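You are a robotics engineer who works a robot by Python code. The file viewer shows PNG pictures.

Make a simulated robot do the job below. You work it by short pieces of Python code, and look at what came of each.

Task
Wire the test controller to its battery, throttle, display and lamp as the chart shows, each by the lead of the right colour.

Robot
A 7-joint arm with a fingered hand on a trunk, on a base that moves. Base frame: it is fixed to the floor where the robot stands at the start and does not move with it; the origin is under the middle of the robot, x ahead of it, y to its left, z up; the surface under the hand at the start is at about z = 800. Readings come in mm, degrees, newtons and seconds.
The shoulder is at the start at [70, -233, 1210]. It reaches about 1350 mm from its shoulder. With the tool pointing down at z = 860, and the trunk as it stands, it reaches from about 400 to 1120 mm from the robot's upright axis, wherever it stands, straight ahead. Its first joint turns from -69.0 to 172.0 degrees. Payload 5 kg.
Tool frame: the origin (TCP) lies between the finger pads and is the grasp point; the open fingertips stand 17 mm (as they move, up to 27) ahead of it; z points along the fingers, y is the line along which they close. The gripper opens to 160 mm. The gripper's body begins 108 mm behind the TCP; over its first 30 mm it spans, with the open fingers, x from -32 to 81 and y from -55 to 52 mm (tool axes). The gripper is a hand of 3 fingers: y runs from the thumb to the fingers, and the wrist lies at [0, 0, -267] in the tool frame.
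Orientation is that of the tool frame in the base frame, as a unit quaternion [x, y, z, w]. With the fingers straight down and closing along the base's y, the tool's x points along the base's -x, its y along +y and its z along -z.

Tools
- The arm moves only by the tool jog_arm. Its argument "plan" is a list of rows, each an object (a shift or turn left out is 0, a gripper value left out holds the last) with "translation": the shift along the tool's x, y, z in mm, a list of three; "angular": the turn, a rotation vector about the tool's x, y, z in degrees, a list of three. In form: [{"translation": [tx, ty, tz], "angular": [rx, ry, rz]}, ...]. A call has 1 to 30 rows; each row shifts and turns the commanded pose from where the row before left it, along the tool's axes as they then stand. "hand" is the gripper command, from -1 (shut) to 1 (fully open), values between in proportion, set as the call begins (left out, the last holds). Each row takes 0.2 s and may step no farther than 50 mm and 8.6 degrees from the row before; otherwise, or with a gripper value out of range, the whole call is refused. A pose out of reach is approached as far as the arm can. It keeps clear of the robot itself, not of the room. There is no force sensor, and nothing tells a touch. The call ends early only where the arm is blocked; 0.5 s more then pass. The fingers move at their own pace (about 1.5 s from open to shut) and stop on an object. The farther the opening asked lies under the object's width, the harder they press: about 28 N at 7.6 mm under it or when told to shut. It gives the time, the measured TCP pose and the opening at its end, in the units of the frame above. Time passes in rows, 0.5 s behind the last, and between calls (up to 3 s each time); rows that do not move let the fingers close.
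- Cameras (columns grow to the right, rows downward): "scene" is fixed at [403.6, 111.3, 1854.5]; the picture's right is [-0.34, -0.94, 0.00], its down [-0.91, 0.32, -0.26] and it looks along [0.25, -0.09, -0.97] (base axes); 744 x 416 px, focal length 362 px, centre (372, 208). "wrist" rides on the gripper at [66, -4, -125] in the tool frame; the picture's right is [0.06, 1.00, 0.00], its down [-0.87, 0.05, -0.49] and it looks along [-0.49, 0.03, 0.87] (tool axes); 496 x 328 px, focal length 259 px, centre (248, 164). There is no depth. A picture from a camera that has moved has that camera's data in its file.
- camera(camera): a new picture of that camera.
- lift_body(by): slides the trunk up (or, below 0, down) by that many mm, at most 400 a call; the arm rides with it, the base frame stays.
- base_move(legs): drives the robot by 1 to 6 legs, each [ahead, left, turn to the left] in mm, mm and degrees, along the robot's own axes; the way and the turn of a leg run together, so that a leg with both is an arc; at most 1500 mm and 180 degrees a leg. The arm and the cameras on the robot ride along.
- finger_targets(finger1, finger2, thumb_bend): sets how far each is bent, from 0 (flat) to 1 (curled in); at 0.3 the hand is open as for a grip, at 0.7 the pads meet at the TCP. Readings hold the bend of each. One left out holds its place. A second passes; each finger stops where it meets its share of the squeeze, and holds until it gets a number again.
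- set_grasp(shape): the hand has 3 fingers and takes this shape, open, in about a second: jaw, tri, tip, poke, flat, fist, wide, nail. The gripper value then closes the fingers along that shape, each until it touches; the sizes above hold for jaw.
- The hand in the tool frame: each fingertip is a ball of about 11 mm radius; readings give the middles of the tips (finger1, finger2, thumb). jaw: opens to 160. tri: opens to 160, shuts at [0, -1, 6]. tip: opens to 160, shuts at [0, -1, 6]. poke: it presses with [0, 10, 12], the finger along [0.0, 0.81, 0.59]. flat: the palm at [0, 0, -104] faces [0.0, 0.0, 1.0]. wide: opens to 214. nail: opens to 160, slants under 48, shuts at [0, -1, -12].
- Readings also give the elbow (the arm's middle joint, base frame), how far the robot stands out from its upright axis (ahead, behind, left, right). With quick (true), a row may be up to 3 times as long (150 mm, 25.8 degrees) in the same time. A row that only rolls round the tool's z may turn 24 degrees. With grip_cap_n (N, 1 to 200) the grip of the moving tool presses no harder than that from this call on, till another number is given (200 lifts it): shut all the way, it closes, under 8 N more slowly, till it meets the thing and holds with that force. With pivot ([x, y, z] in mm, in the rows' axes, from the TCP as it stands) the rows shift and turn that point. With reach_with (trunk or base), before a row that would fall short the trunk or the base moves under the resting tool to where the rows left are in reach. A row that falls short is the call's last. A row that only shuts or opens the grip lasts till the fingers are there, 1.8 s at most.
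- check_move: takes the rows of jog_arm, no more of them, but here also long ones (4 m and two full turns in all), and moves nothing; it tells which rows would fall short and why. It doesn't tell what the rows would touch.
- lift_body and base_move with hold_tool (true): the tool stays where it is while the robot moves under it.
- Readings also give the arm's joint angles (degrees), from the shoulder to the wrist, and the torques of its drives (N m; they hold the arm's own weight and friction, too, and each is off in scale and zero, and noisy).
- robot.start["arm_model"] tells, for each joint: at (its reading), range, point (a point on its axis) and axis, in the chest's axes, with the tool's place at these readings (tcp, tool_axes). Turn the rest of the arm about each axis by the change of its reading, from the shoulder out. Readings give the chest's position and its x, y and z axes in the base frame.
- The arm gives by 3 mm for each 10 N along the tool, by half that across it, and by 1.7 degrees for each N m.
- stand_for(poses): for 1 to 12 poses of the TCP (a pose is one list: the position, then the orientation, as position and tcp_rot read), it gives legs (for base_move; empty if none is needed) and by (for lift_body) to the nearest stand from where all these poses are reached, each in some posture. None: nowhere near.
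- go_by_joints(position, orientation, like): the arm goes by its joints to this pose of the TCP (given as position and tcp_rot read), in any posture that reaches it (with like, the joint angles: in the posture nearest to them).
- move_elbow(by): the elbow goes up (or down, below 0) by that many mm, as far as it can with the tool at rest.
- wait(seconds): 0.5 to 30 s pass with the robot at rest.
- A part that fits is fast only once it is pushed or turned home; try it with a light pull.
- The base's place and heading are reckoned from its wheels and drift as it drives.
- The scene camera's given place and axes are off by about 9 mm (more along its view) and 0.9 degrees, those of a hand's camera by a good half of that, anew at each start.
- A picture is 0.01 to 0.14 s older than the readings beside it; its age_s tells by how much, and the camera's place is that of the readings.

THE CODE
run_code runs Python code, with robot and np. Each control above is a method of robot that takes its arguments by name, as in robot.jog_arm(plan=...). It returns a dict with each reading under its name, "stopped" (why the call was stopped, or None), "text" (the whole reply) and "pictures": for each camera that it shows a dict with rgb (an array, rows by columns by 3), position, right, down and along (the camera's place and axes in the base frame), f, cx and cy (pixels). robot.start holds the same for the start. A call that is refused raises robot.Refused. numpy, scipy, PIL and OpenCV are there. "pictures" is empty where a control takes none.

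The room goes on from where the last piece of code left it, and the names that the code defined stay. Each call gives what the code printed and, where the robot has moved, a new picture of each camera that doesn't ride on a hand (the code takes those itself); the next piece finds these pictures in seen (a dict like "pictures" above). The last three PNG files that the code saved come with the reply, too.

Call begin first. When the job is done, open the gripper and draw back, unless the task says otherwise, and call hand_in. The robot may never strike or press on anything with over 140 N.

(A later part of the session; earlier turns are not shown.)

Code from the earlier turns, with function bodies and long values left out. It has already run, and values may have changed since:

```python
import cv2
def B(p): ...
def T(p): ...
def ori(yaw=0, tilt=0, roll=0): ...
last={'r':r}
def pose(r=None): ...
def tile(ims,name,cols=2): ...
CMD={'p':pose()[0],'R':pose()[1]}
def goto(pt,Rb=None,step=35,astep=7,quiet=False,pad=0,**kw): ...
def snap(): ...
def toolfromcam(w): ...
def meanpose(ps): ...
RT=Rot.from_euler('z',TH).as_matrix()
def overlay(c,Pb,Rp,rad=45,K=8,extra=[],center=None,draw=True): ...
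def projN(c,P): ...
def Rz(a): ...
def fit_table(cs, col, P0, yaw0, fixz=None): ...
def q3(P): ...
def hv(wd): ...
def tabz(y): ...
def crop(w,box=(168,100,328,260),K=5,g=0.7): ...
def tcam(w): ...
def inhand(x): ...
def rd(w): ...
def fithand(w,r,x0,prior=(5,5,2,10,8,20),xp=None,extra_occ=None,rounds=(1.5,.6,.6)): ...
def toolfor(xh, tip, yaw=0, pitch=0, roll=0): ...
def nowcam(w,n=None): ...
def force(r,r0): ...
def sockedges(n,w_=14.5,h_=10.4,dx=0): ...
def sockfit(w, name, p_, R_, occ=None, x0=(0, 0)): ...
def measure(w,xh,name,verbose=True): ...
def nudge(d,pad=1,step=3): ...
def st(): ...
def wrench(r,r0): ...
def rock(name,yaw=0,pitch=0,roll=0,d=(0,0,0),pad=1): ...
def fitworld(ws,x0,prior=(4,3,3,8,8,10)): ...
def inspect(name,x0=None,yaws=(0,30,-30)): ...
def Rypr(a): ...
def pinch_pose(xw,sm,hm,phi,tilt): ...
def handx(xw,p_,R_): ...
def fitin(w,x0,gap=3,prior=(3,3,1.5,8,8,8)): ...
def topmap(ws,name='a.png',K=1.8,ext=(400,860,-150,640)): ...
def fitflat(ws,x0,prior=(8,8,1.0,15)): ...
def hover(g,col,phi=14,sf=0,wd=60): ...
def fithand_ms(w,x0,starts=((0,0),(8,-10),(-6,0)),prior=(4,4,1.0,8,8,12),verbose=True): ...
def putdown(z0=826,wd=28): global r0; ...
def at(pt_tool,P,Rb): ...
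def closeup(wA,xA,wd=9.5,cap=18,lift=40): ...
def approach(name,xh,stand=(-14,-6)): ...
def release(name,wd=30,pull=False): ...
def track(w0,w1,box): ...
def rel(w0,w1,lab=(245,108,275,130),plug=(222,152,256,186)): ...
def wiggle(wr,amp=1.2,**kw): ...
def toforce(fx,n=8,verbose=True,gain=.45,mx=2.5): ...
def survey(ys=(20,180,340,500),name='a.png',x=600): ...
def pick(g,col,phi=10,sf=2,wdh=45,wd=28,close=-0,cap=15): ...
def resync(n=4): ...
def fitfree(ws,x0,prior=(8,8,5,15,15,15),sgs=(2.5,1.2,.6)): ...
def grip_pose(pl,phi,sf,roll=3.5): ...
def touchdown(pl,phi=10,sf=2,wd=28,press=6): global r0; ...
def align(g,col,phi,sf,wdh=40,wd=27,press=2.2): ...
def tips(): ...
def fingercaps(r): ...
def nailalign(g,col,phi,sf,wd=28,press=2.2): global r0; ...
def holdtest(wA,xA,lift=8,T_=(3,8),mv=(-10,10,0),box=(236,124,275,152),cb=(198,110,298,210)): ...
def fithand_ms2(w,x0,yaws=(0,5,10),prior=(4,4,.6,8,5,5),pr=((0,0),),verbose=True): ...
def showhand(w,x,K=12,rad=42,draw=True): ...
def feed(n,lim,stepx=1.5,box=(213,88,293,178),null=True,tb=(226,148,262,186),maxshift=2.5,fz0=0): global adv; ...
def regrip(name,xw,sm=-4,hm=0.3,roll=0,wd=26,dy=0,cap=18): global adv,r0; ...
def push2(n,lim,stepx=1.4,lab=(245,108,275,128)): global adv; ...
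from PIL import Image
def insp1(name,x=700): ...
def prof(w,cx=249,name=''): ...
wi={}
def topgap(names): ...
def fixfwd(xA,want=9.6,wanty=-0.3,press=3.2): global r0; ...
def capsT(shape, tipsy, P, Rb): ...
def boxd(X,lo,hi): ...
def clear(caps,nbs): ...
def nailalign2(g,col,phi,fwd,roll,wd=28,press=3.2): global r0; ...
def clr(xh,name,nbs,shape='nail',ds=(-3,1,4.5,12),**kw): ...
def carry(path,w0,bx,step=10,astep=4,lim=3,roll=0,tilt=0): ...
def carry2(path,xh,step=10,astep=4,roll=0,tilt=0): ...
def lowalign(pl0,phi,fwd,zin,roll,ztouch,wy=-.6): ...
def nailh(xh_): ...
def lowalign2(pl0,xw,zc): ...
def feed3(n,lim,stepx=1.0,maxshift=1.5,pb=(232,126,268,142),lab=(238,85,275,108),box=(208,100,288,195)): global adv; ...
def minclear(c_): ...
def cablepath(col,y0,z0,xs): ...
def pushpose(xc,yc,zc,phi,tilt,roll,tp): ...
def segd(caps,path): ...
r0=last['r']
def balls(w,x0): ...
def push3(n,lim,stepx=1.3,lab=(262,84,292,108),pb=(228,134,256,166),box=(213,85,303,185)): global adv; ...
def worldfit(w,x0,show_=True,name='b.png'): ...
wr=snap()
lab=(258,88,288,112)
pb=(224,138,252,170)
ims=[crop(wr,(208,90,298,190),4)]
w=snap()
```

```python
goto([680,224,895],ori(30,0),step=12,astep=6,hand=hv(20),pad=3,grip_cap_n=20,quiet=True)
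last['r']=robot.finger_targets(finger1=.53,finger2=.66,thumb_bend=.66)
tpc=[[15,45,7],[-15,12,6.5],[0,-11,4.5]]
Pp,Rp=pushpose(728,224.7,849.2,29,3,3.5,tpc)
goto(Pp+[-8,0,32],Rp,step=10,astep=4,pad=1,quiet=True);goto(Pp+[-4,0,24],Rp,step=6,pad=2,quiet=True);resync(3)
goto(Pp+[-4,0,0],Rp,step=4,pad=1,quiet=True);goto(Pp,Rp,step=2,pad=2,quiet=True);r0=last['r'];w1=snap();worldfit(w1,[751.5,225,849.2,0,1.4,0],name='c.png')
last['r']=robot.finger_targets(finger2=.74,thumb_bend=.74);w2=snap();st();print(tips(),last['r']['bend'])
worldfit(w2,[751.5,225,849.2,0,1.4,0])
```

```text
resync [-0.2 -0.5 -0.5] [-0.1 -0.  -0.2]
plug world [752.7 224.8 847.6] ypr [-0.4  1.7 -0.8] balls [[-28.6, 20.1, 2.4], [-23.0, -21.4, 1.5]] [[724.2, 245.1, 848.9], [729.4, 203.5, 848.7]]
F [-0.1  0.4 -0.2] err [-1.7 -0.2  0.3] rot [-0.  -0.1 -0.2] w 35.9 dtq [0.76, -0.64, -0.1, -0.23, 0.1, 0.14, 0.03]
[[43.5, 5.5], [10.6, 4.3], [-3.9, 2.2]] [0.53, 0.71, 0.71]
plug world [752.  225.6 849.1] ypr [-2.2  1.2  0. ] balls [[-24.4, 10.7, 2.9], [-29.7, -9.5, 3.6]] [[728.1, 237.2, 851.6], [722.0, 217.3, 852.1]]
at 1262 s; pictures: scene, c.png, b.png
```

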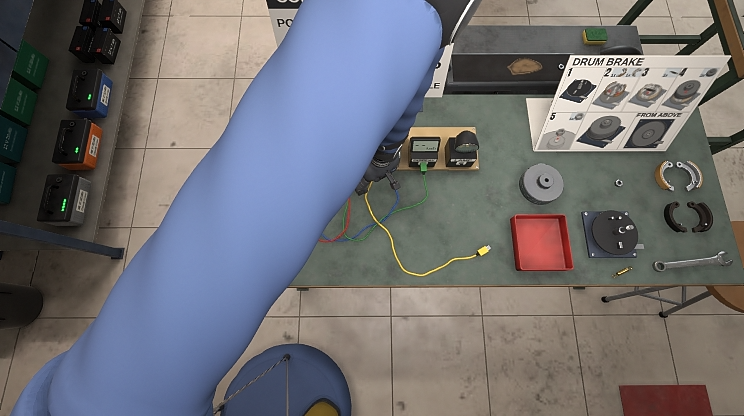

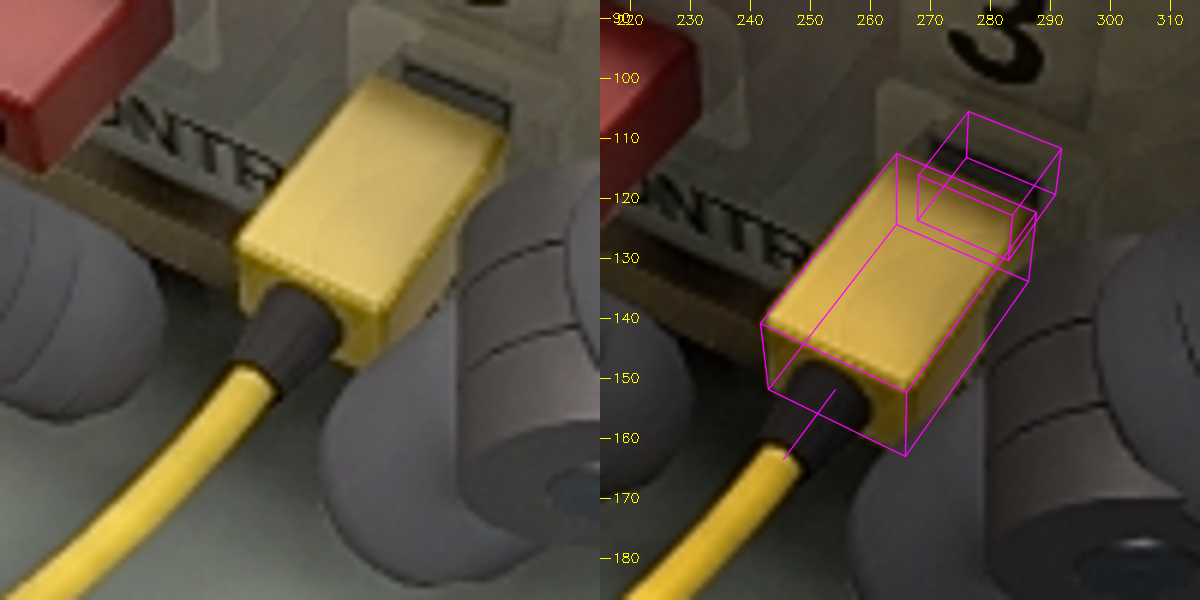

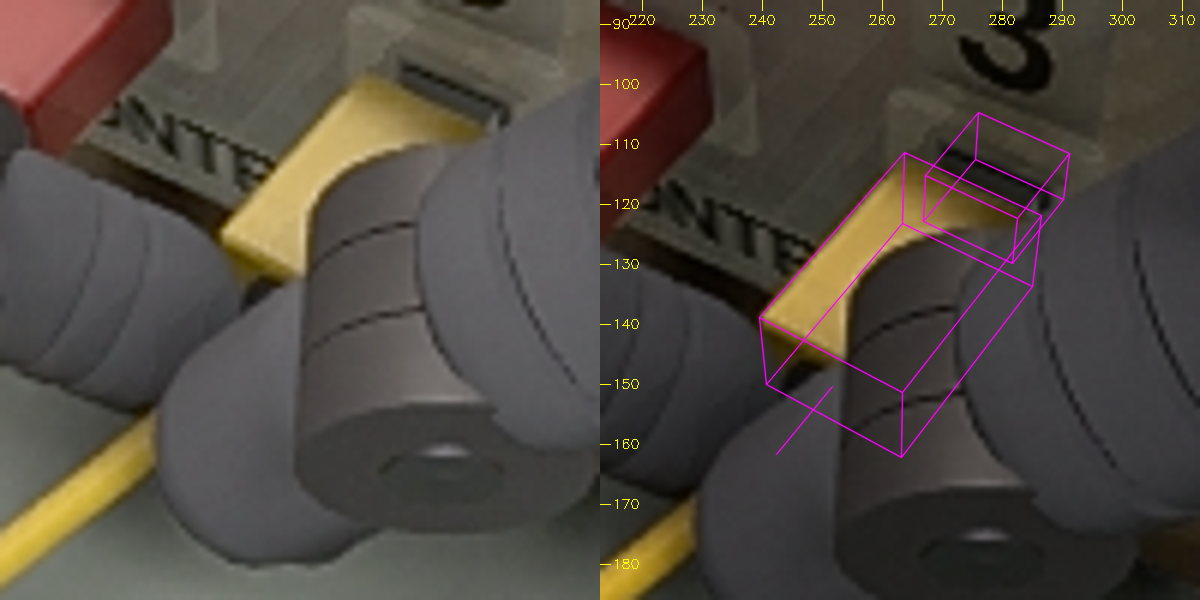

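```python
last['r']=robot.finger_targets(finger2=.66,thumb_bend=.66)
tpc=[[15,45,7],[-15,12.5,5.2],[0,-9,3.2]]
Pp,Rp=pushpose(729.3,224.5,849.0,32,3,3.5,tpc)
goto(Pp,Rp,step=2,astep=2,pad=2,quiet=True);r0=last['r'];wref=snap();worldfit(wref,[751.5,225,849.2,0,1.4,0],name='c.png')
last['r']=robot.finger_targets(finger2=.715,thumb_bend=.705);w2=snap();st();print(tips(),last['r']['bend'])
worldfit(w2,[751.5,225,849.2,0,1.4,0])
```

```text
plug world [752.6 225.8 848.6] ypr [-3.1  2.   0.2] balls [[-27.0, 16.7, 1.3], [-17.0, -24.9, -1.3]] [[726.5, 243.9, 849.0], [734.3, 201.8, 846.6]]
F [ 2.8 -1.6  4. ] err [-1.9  2.3 -0.4] rot [ 0.2 -0.1 -0. ] w 43.6 dtq [-0.12, 4.2, 0.67, -3.98, 0.25, -0.86, 0.0]
[[44.8, 6.6], [9.1, 5.5], [-11.8, 4.9]] [0.53, 0.71, 0.7]
plug world [751.6 224.6 849.9] ypr [ 1.1 -0.7 -0.1] balls [[-21.0, 12.5, -1.7], [-23.3, -13.1, -2.9]] [[730.3, 236.7, 848.4], [728.5, 211.0, 847.3]]
at 1266 s; pictures: scene, c.png, b.png
```

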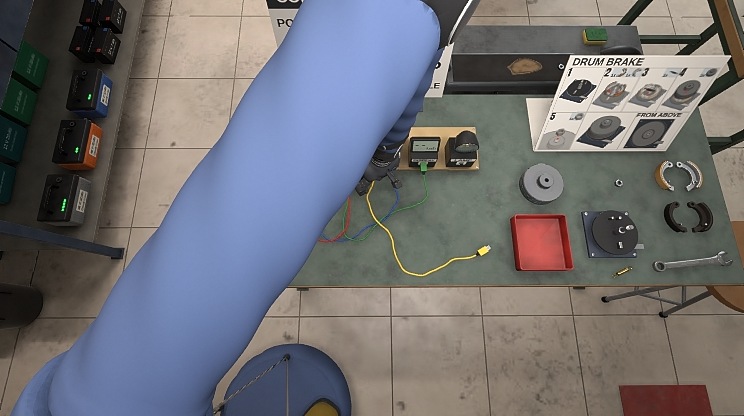

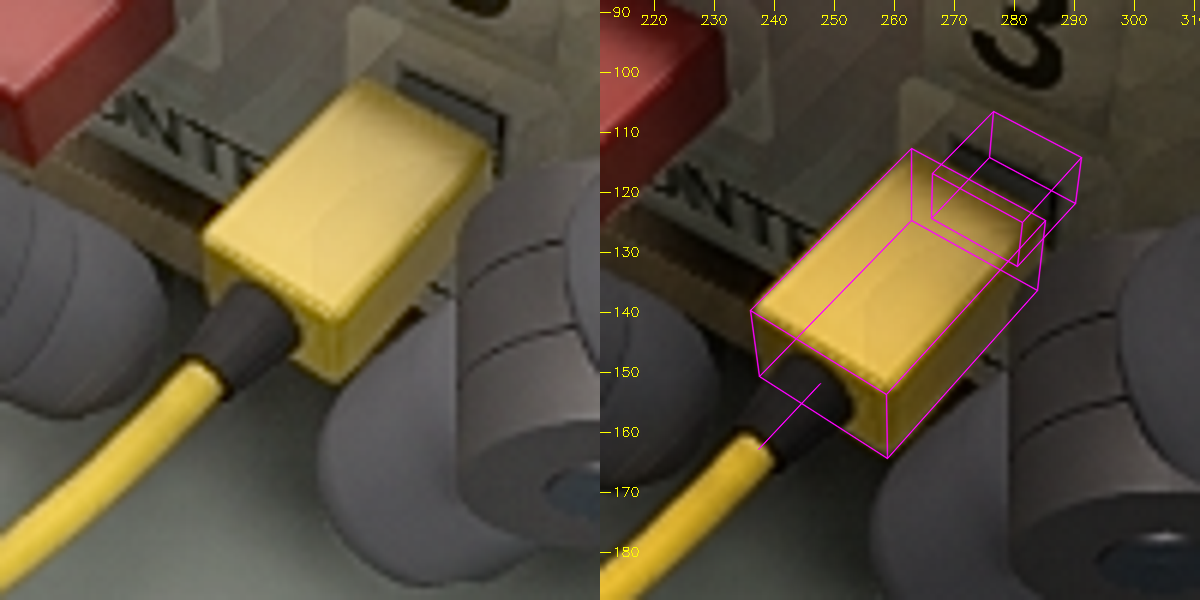

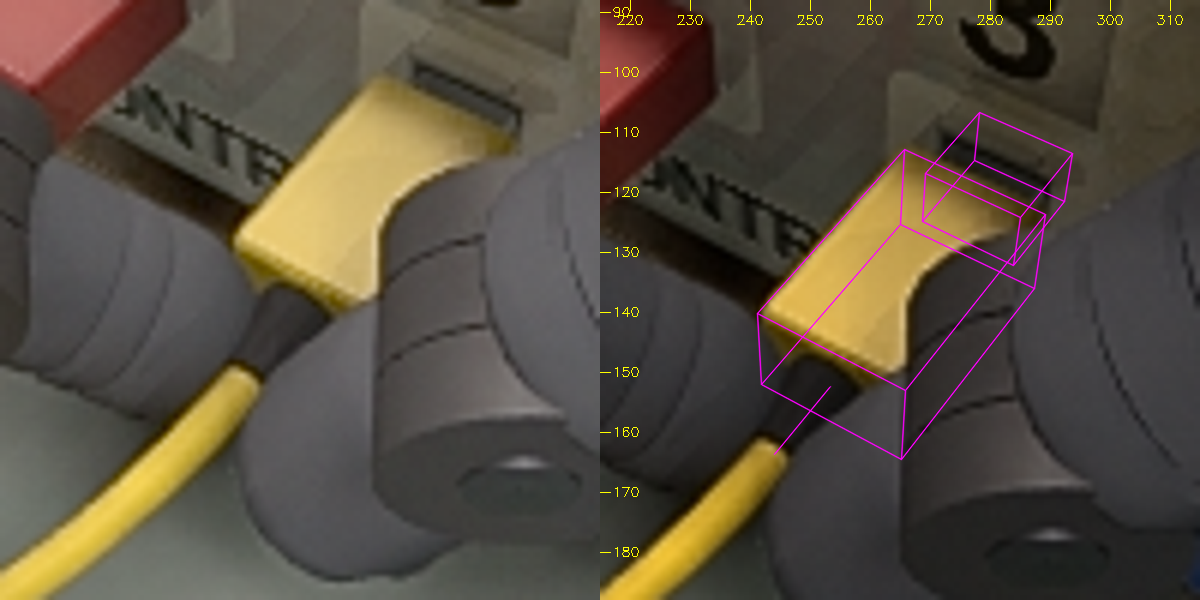

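```python
nudge([0,.5,-1.0]);st();adv=0
def push4(n,lim,stepx=1.3,box=(213,88,303,188),wz=0):
    global adv
    ims=[];w0=snap()
    for i in range(n):
        F=force(last['r'],r0);dy=np.clip(-.3*(F[1]+.3),-.4,.4) if abs(F[1]+.3)>.6 else 0
        nudge([stepx,dy,wz*(-1)**i]);adv+=stepx;F=force(last['r'],r0);w=snap();p_,R_=meanpose([pose(rd(w)),toolfromcam(w)])
        tp=np.array(last['r']['fingertips']);mid=T(p_+R_@tp[1:].mean(0))
        print(round(adv,1),'F',F,'j7',round(last['r']['joint torques'][6]-r0['joint torques'][6],2),'mid',mid,'rel',rel(w0,w,(264,86,294,110),(234,132,256,152)),tips()[1:]);ims.append(crop(w,box,4))
        if F[0]>lim: break
    tile(ims,'a.png',4)
push4(9,12.5)
```

```text
F [ 2.9 -1.2  2.7] err [-2.   0.9  1.1] rot [ 0.2 -0.1 -0. ] w 43.7 dtq [0.9, 3.57, 0.58, -2.98, 0.34, -0.88, -0.03]
1.3 F [ 4.2 -1.2  2.2] j7 0.0 mid [729.3 223.6 847.9] rel [0.12, 0.12] [[8.4, 5.8], [-11.7, 3.8]]
2.6 F [ 6.9 -1.8  5.1] j7 -0.03 mid [730.2 224.  847.6] rel [0.38, 0.12] [[8.8, 4.9], [-11.7, 3.8]]
3.9 F [ 7.8 -2.1  6.2] j7 0.03 mid [730.6 223.9 847.2] rel [0.62, -0.12] [[8.8, 4.9], [-11.7, 3.8]]
5.2 F [ 9.  -0.9  5.5] j7 -0.08 mid [730.9 223.  845.4] rel [0.75, -0.62] [[10.7, 5.7], [-11.7, 5.2]]
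6.5 F [10.1 -1.   6.8] j7 0.0 mid [731.4 223.9 845.7] rel [1.38, 0.0] [[10.7, 5.7], [-10.7, 4.9]]
7.8 F [ 9.5 -1.9  6.3] j7 -0.09 mid [733.  224.7 847. ] rel [-1.5, 2.0] [[9.9, 5.5], [-11.7, 5.1]]
9.1 F [ 9.6 -1.4  5.1] j7 -0.03 mid [734.9 224.4 846.5] rel [-2.38, 2.75] [[9.9, 5.5], [-11.7, 5.1]]
10.4 F [10.9 -1.2  7.1] j7 -0.03 mid [735.  224.4 846.4] rel [-2.5, 2.62] [[9.9, 5.5], [-11.7, 5.1]]
11.7 F [11.5 -1.1  6.6] j7 -0.05 mid [735.1 224.2 846.8] rel [-2.75, 3.38] [[9.9, 5.5], [-11.7, 5.1]]
at 1272 s; pictures: scene, a.png
```

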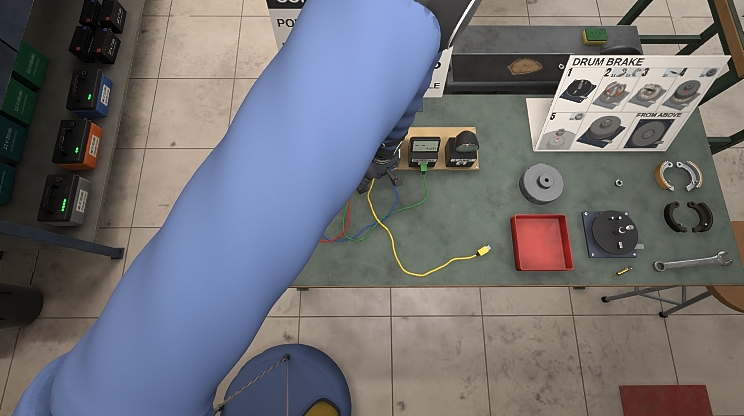

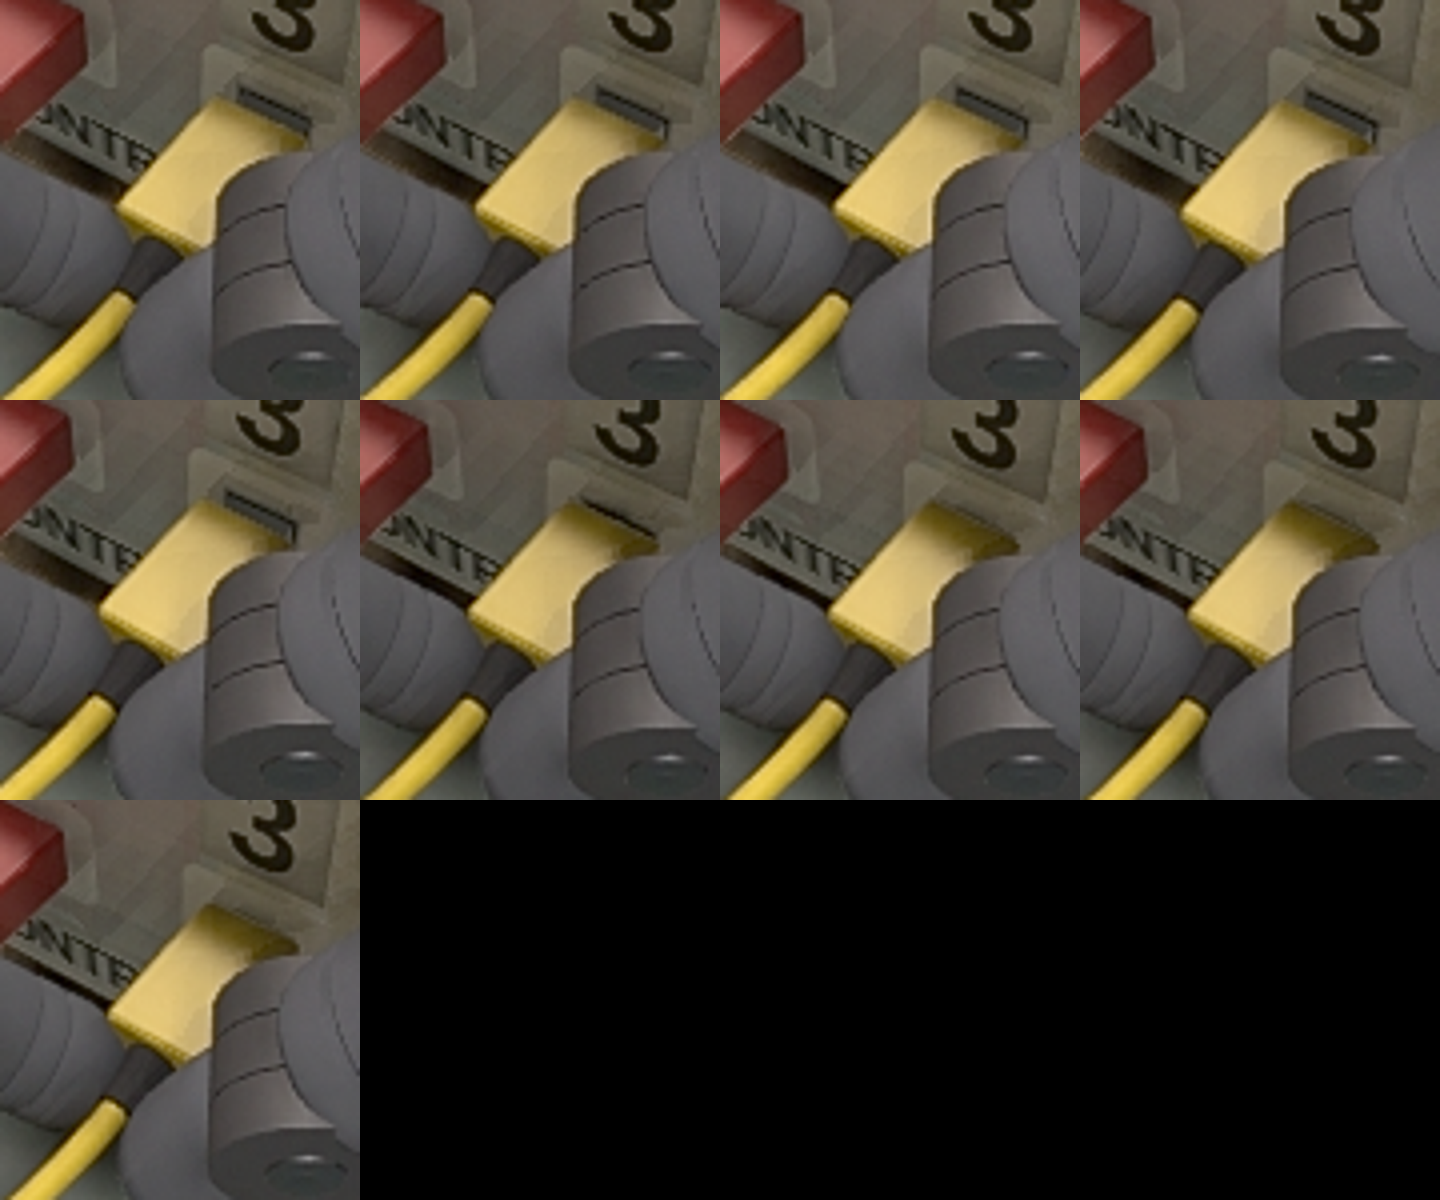

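```python
push4(4,15)
wr=snap();lab=(258,90,288,114);pb=(230,134,252,154)
for d_ in ([0,0,-1.],[0,0,2.],[0,0,-1.]):
    nudge(d_);w=snap();print(d_,force(last['r'],r0),rel(wr,w,lab,pb))
toforce(0.5);w2=snap();toforce(-2.5,n=4);w3=snap();print(rel(w2,w3,lab,pb));toforce(6);toforce(.5);w4=snap()
tile([crop(w_,(213,88,303,188),4) for w_ in (wr,w2,w3,w4)],'b.png',4)
```

```text
13.0 F [14.8 -0.4  7.2] j7 0.06 mid [736.1 224.1 846.6] rel [0.0, -0.25] [[9.9, 5.5], [-11.7, 5.1]]
14.3 F [15.3 -0.8  8.4] j7 0.04 mid [735.9 223.5 846.2] rel [-0.25, 0.0] [[9.9, 5.5], [-11.7, 5.1]]
[0, 0, -1.0] [15.3 -0.7  6.4] [0.25, -0.38]
[0, 0, 2.0] [14.8 -0.9 10.7] [0.12, 0.0]
[0, 0, -1.0] [14.9 -0.3  9.1] [0.38, -0.62]
[727.2 222.4 851.6] F [1.4 0.4 2.4] err [-0.7 -0.6 -0.1] rot [-0.1  0.  -0. ] w 43.0 dtq [1.11, 2.32, 1.06, -0.35, 0.5, -0.33, -0.06]
[722.4 222.2 851.6] F [-2.1  0.4 -0.8] err [-0.8 -0.1 -0.6] rot [-0.1  0.  -0. ] w 43.8 dtq [-1.24, -1.35, -0.51, 2.26, -0.31, 0.5, -0.05]
[-0.75, -0.75]
[729.5 222.1 851.6] F [ 6.3 -1.9  7.1] err [-3.6  1.1 -2. ] rot [ 0.   0.3 -0. ] w 46.2 dtq [1.76, 7.32, 2.48, -8.13, 0.98, -1.63, -0.04]
[727.  222.4 851.6] F [ 0.7  2.3 -0.7] err [-0.6 -0.6  0.3] rot [-0.1  0.  -0.2] w 42.6 dtq [1.74, -0.74, 1.53, 1.08, 0.86, 0.15, -0.07]
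at 1285 s; pictures: scene, a.png, b.png
```

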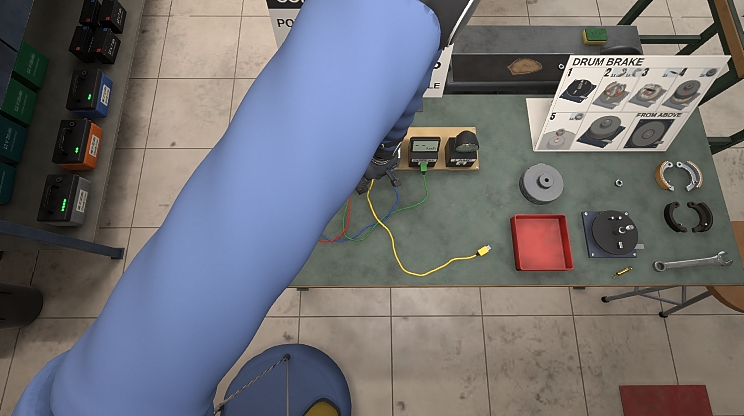

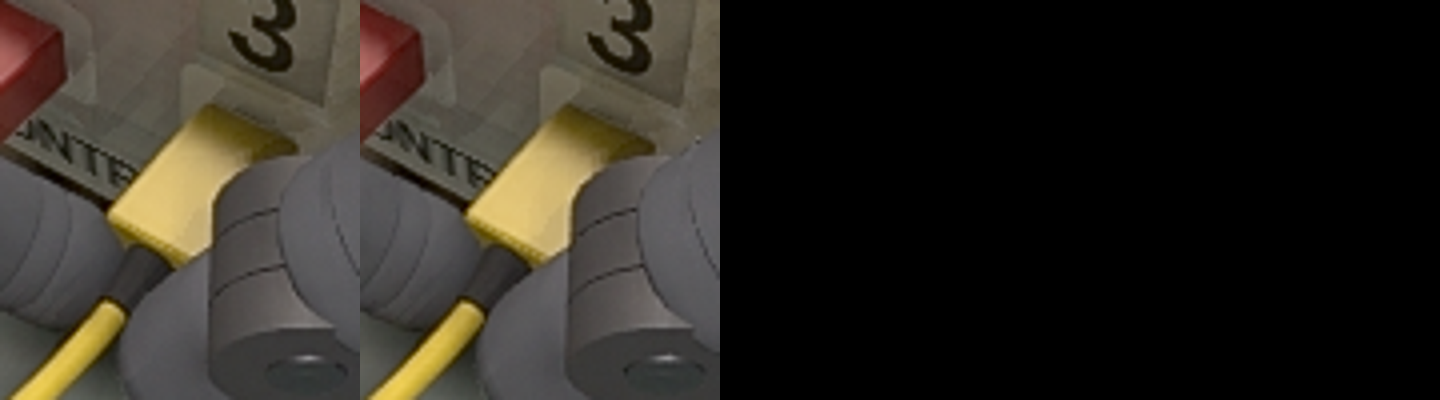

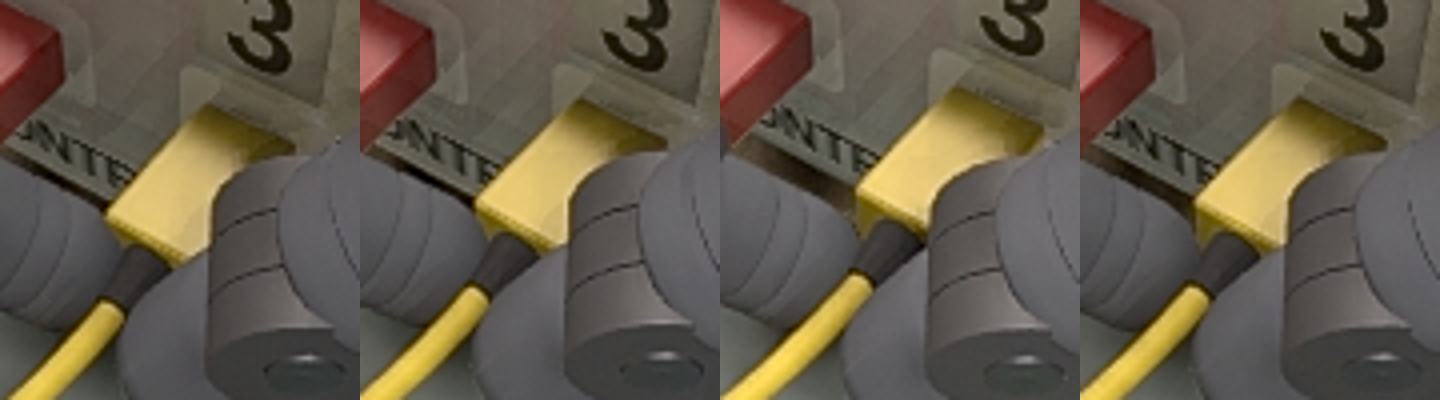

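```python
nudge([-1,0,0]);last['r']=robot.finger_targets(finger2=.66,thumb_bend=.665);st();print(tips())
nudge([-5,0,0],step=3);nudge([-6,0,36],step=8)
goto([690,224,895],ori(0,0),step=12,astep=4,quiet=True)
last['r']=robot.set_grasp(shape='jaw')
wi['p3']=insp1('p3');tile([prof(wi[n],name=n) for n in ('p3','p2')],'c.png',2)
Image.fromarray(np.ascontiguousarray(np.rot90(wi['p3']['rgb'],2))).resize((992,656),Image.LANCZOS).save('b.png')
ws=survey(ys=(-80,80,240),x=565)
```

```text
F [0.3 1.3 0.6] err [-0.  -0.1 -1.3] rot [-0.1  0.  -0.2] w 48.4 dtq [0.57, 0.43, 0.7, 1.11, 0.55, 0.07, -0.08]
[[44.8, 6.6], [17.4, 4.9], [-17.1, 5.5]]
T [563.1 239.7 974.8] yaw,roll,tilt [-0.  -0.  -8.1] w 160.1 q [2.0, 123.5, -86.2, 124.0, -9.5, 6.0, 57.2] stop None
at 1303 s; pictures: scene, c.png, b.png, a.png
```

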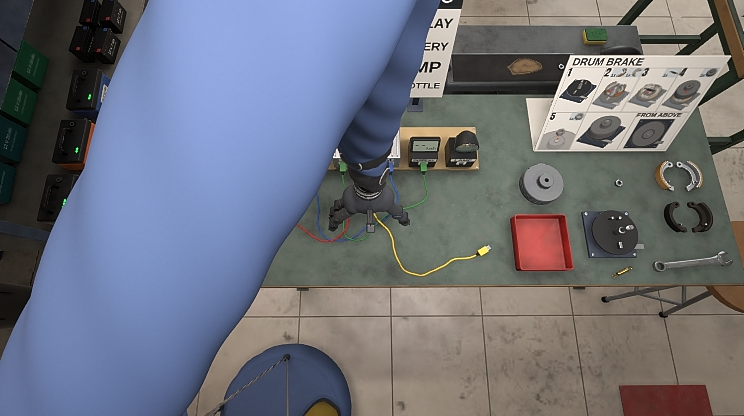

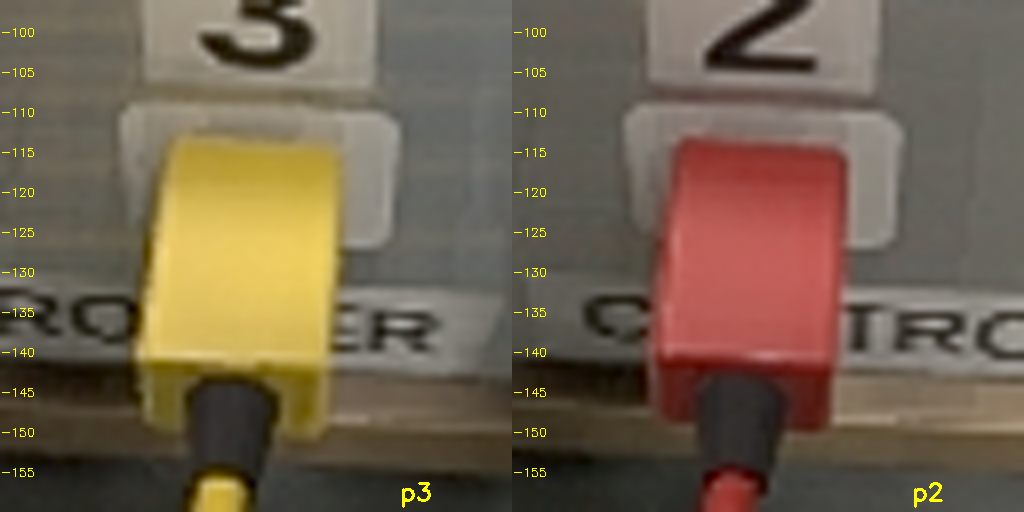

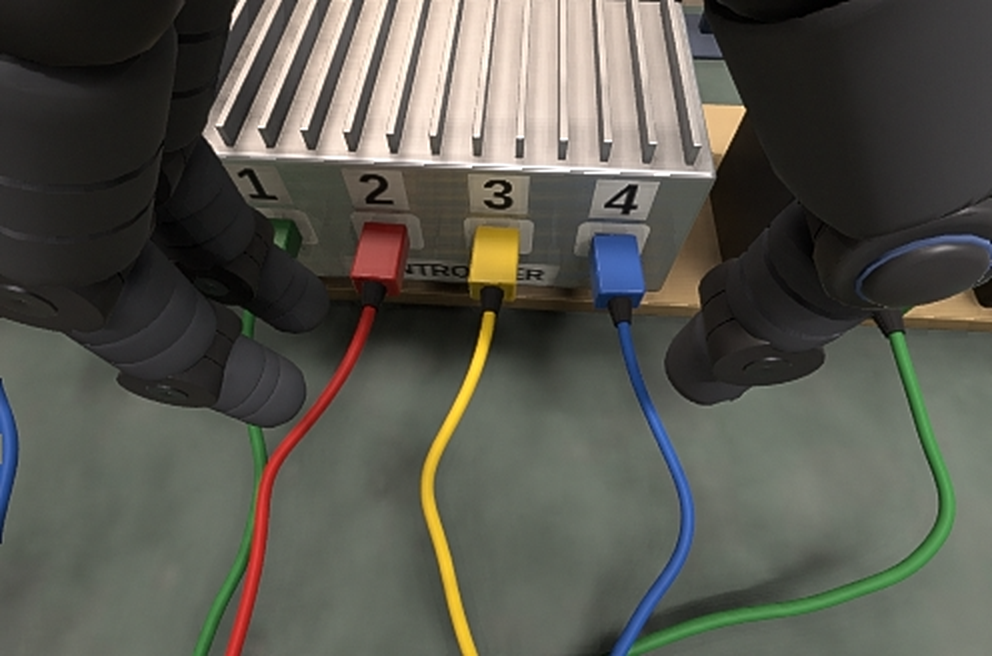

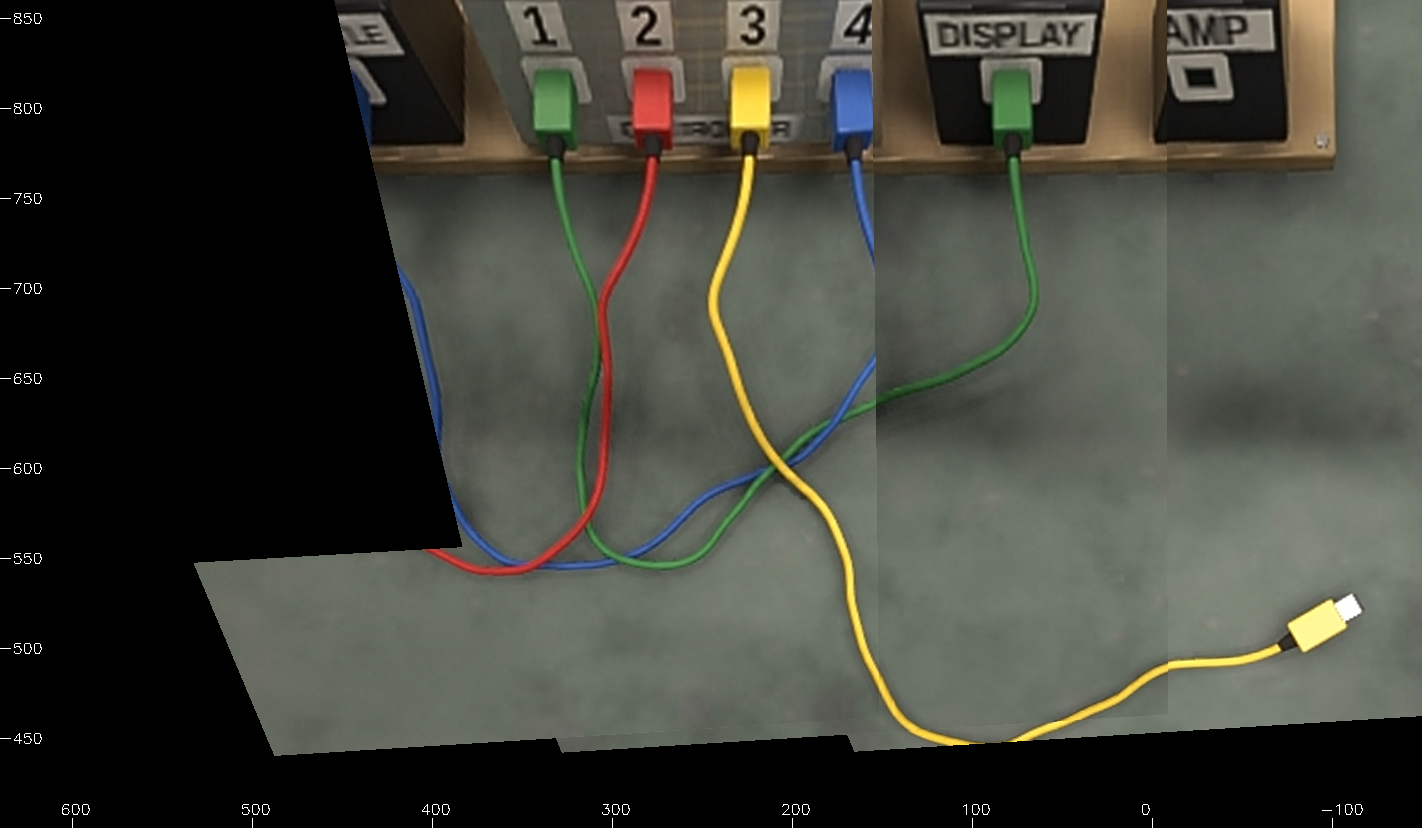

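```python
goto([620,60,930],ori(0,0),hand=hv(120),quiet=True)
goto([660,-37,925],ori(0,15),pad=2,quiet=True);wl1=snap()
goto([690,40,925],ori(-50,15),pad=2,quiet=True);wl2=snap()
def drawpts(w,lines,K=2):
    c=nowcam(w)[0];im=cv2.resize((255*(w['rgb']/255.)**.6).astype(np.uint8),None,fx=K,fy=K,interpolation=cv2.INTER_CUBIC)
    for L,col in lines:
        uv=projN(c,np.array([B(q_) for q_ in L]))*K;cv2.polylines(im,[uv.astype(np.int32)],False,col,1,cv2.LINE_AA)
    return np.ascontiguousarray(np.rot90(im,2))
th=np.linspace(0,2*np.pi,40)
lines=[(np.c_[np.full(40,x_),-37+34*np.cos(th),917+34*np.sin(th)],col) for x_,col in ((771,(255,0,255)),(786,(0,255,255)))]
tile([drawpts(wl1,lines),drawpts(wl2,lines)],'a.png',2)
```

```text
at 1309 s; pictures: scene, a.png
```

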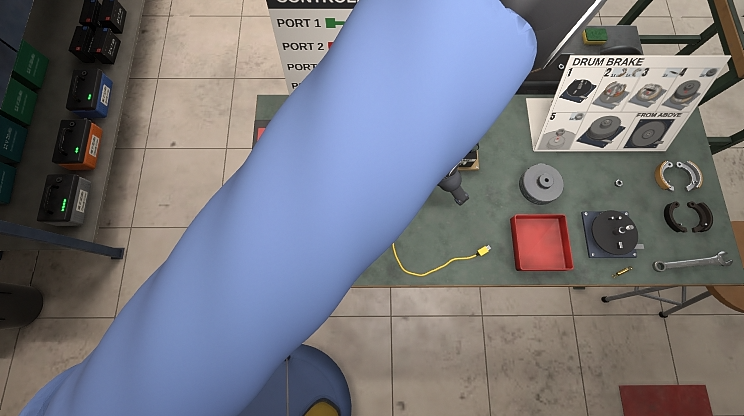

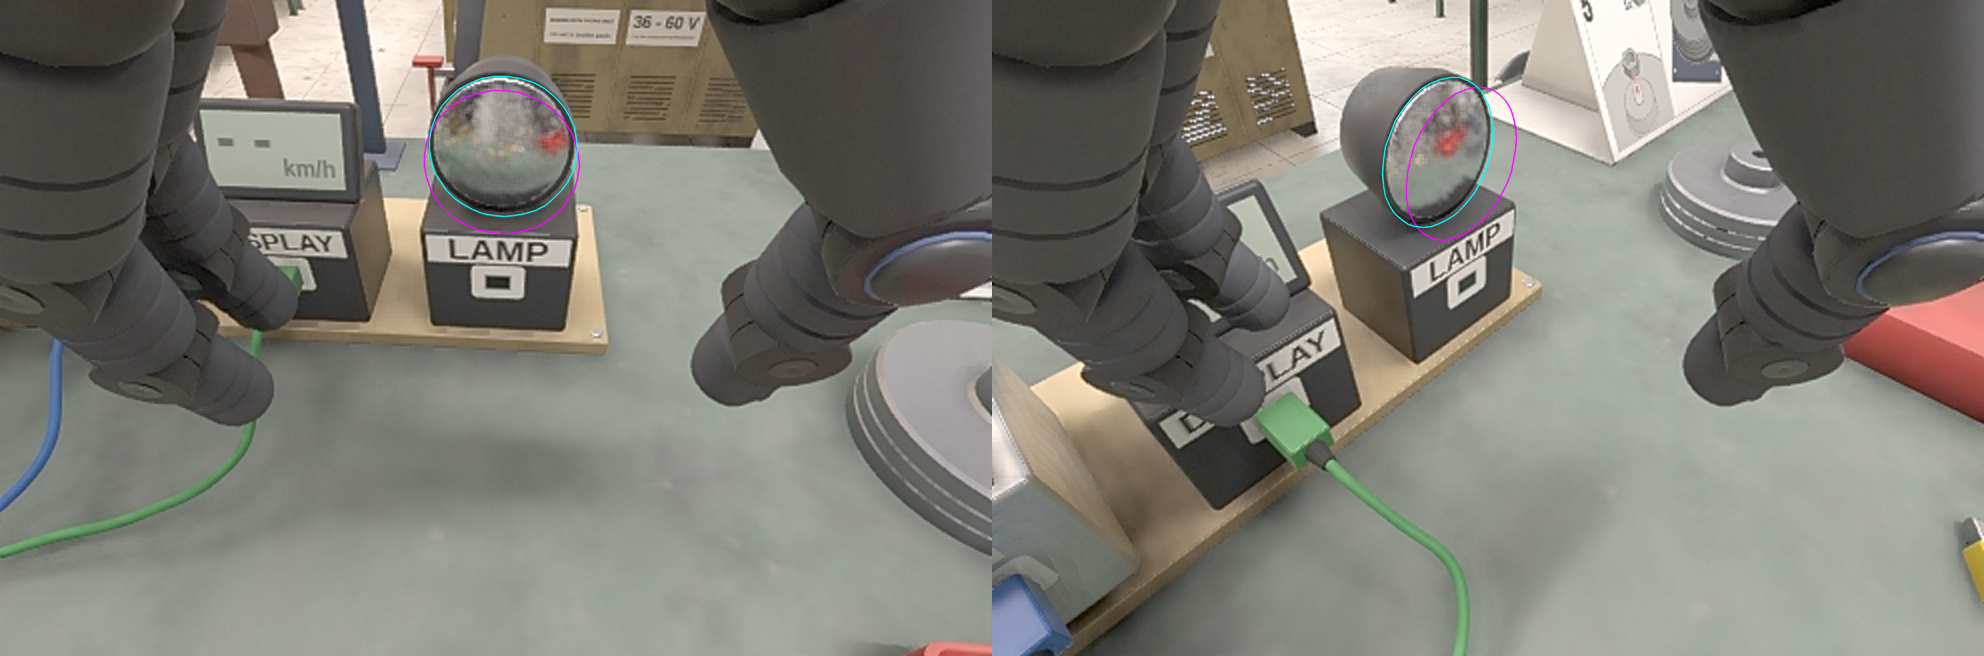

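```python
goto([600,-20,915],ori(-40,5),hand=hv(60),quiet=True)
last['r']=robot.set_grasp(shape='nail');last['r']=robot.jog_arm(plan=[{}],hand=hv(42))
goto([505,-84,880],ori(-41,5),step=20,pad=2);resync(2);w1=snap()
pl=fit_table([nowcam(w1)[0]],'y',[512,-92,tabz(-92)+6],-60,fixz=tabz(-92)+6);print(pl)
Image.fromarray(np.ascontiguousarray(np.rot90(w1['rgb'],2))).resize((992,656),Image.LANCZOS).save('c.png')
```

```text
T [502.4 -84.  879.2] yaw,roll,tilt [-40.8  -0.2   5.1] w 41.2 q [19.8, 107.7, -139.9, 100.1, 28.5, 2.2, 85.0] stop None
resync [-1.9  0.4 -1.2] [-0.2  0.   0.2]
[512.1 -92.3 806.8 -63.4]
at 1318 s; pictures: scene, c.png
```

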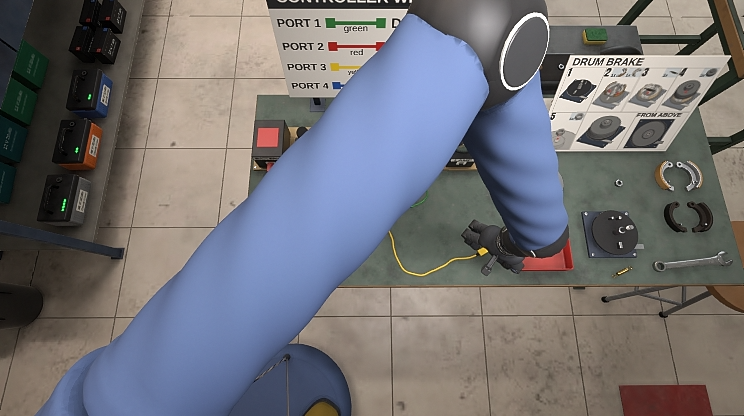

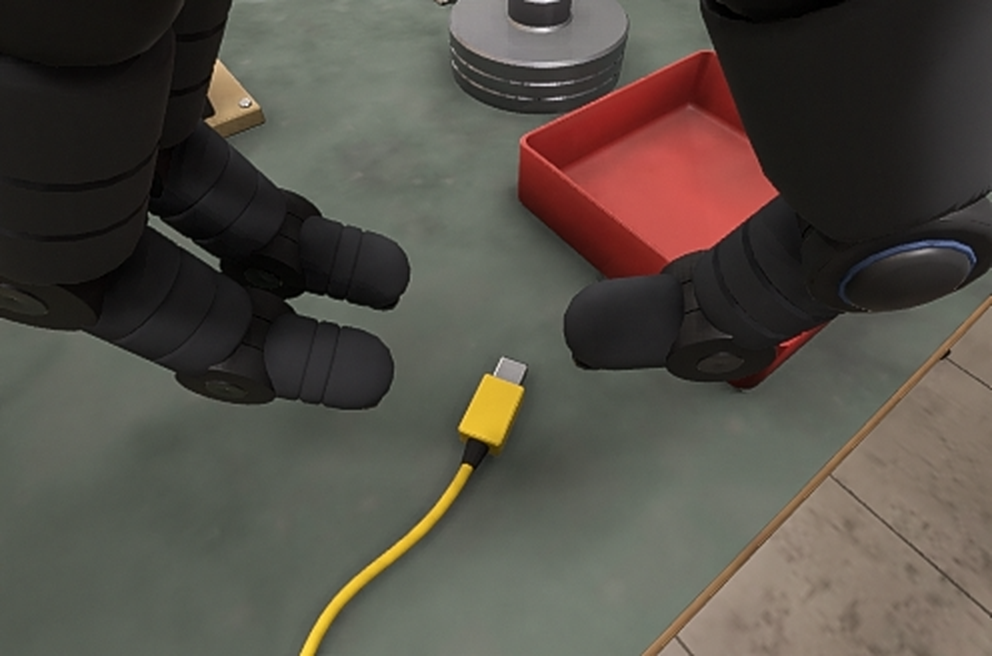

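```python
c=nowcam(w1)[0]
def ray2z(c,u,v,z):
    u,v=496-u,328-v;d_=c['along']+c['right']*(u-248)/c['f']+c['down']*(v-164)/c['f'];return T(c['position']+d_*(z-c['position'][2])/d_[2])
pA,pB=ray2z(c,740/2,390/2,801),ray2z(c,520/2,200/2,801);print(pA,pB,[ray2z(c,522/2,140/2,z_).round(0).tolist() for z_ in (830,840,850)])
ytray=max(pA[1],pB[1])
Rg=ori(-42,5);caps=capsT('nail',[[15,31,-12],[-15,31,-12],[0,-32,-13]],np.array([504,-85,801.]),Rg)
dmin=min(boxd(a+np.linspace(0,1,20)[:,None]*(b-a),[400,-400,790],[640,ytray,845]).min()-rad for a,b,rad in caps);print('tray clearance',dmin)
if dmin>8:
    goto([504,-85,836],Rg,step=12,pad=3,quiet=True);w2=snap()
    pl,ims=fitflat([w1,w2],pl,prior=(8,8,.05,15));print('plug',pl);tile(ims,'a.png')
    xw_=np.array([10.,-.5,6,-19,-5,0]);Pt,Rt=inhand(xw_);Rg=RT@Rz(pl[3])@Rt.T;P=np.array(pl[:3])-T(Rg@Pt)
    goto(P+[0,0,16],Rg,hand=hv(28),step=8,pad=3,quiet=True);goto(P+[0,0,6],Rg,step=6,pad=1,quiet=True);r0=last['r']
    for i in range(16):
        nudge([0,0,-.7]);F=force(last['r'],r0)
        if F[2]<-3.5: break
    print('contact z',round(T(CMD['p'])[2],1),'expected',round(P[2],1),F,tips())
    wA=snap();xA=fithand(wA,rd(wA),xw_,prior=(4,4,1,8,.05,.05))[0];print('before',xA)
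    tile([crop(wA,(178,90,308,220),5)],'b.png',1)
```

```text
[ 458.1 -186.5  801. ] [ 609.6 -185.6  801. ] [[621.0, -194.0, 830.0], [610.0, -185.0, 840.0], [600.0, -176.0, 850.0]]
tray clearance 34.36600659111544
plug [511.4 -91.6 806.8 -59.8]
contact z 799.0 expected 800.0 [ 0.2 -1.5 -4.5] [[23.8, -11.8], [23.8, -12.4], [-26.0, -12.5]]
before [  9.5  -0.6   6.6 -18.5  -5.   -0. ]
at 1327 s; pictures: scene, a.png, b.png
```

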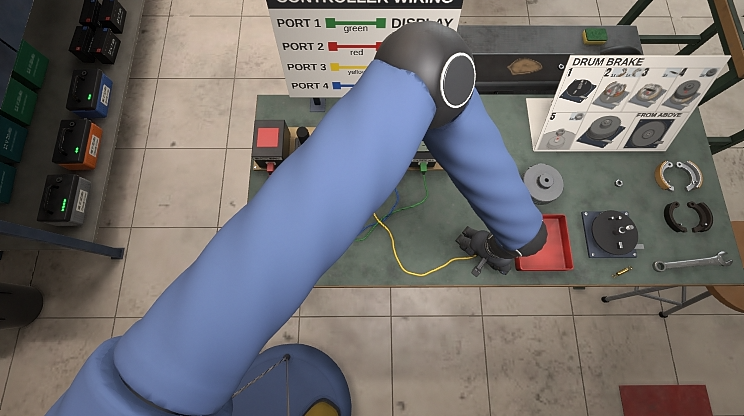

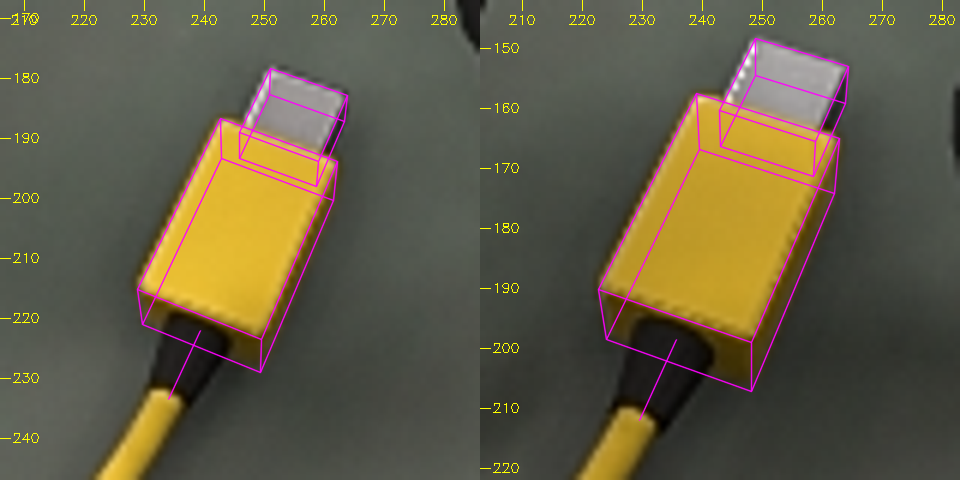

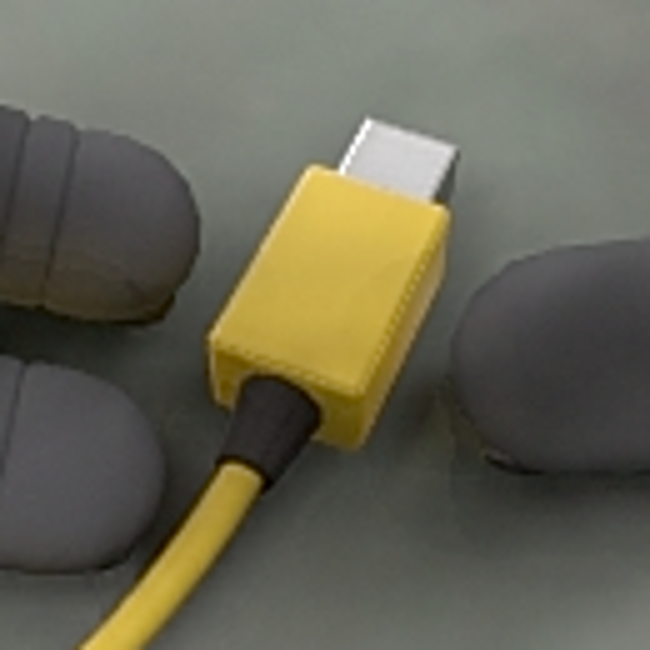

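```python
nudge([0,0,.5])
last['r']=robot.jog_arm(plan=[{}]*8,hand=-1,grip_cap_n=7)
w1=snap();nudge([0,0,10],step=3,pad=2);w2=snap()
last['r']=robot.wait(seconds=2);nudge([12,6,0],step=4,pad=2);w3=snap();print(track(w2,w3,(226,152,256,182)),tips())
xh=fithand_ms2(w3,[10.5,-1.2,6.5,-16,-4,-2]);print(xh,nailh(xh))
tile([crop(w_,(198,100,298,200),5) for w_ in (w1,w3)]+[overlay(tcam(w3),*inhand(xh),rad=50,K=5)],'b.png',3)
```

```text
[0.1 0.1] [[11.1, -11.0], [15.6, -11.6], [-18.8, -14.0]]
[([10.9, -1.5, 5.9, -4.2, -3.5, -5.5], 0.187), ([10.9, -1.5, 5.9, -4.2, -3.5, -5.5], 0.187), ([10.9, -1.5, 5.9, -4.2, -3.5, -5.5], 0.187), ([10.9, -1.5, 5.9, -4.2, -3.5, -5.5], 0.187)]
[10.9 -1.5  5.9 -4.2 -3.5 -5.5] [[-25.9, 3.1, -5.2], [3.6, 9.5, -2.8], [-10.0, -9.7, -5.5]]
at 1335 s; pictures: scene, b.png
```

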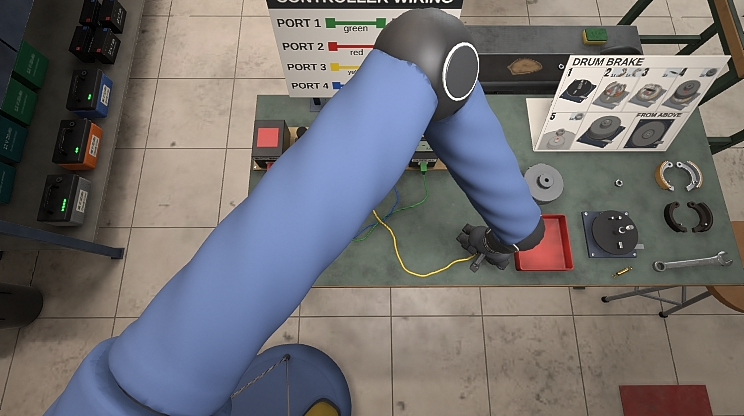

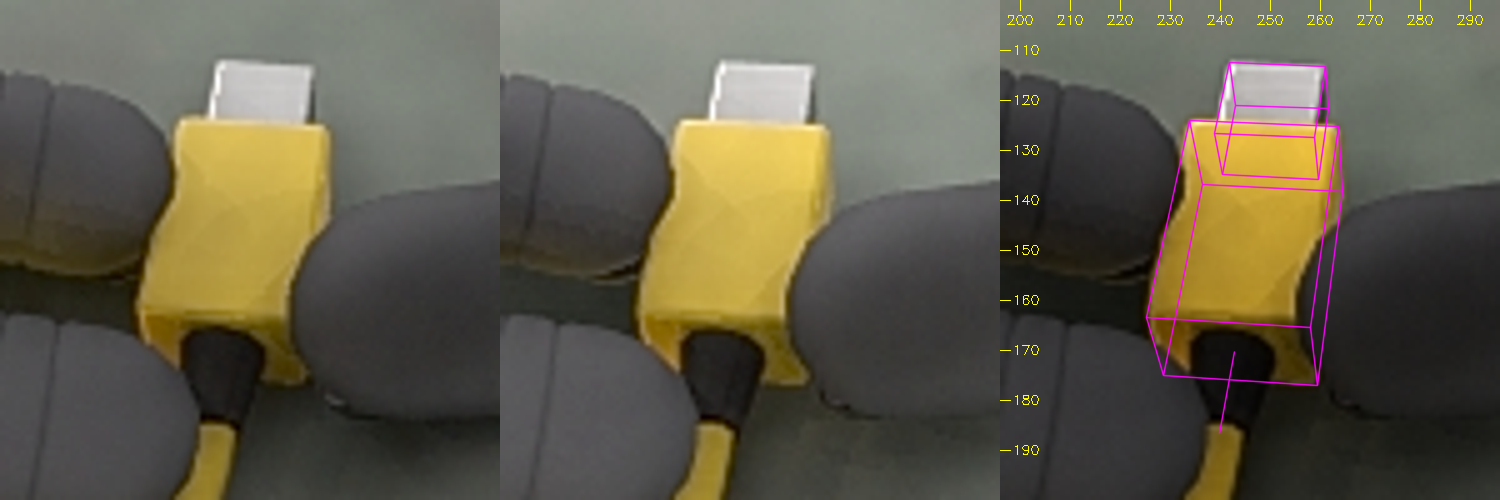

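```python
xh2=carry2([([535,-72,845],-32),([595,-52,866],-14),([665,-38,866],4)],xh,roll=5,tilt=4)
resync(2)
```

```text
[535, -72, 845] -32 [11.3 -1.5  5.3 -4.4 -2.7 -5.4] [[11.1, -11.0], [15.6, -11.6], [-18.8, -14.0]]
[595, -52, 866] -14 [11.7 -1.4  4.8 -4.4 -3.4 -6. ] [[11.1, -11.0], [15.6, -11.6], [-18.8, -14.0]]
[665, -38, 866] 4 [11.7 -1.5  5.1 -4.7 -3.3 -6.7] [[11.1, -11.0], [15.6, -11.6], [-18.8, -14.0]]
resync [0.7 0.3 2. ] [ 0.3  0.1 -0.4]
at 1341 s; pictures: scene, a.png, b.png
```

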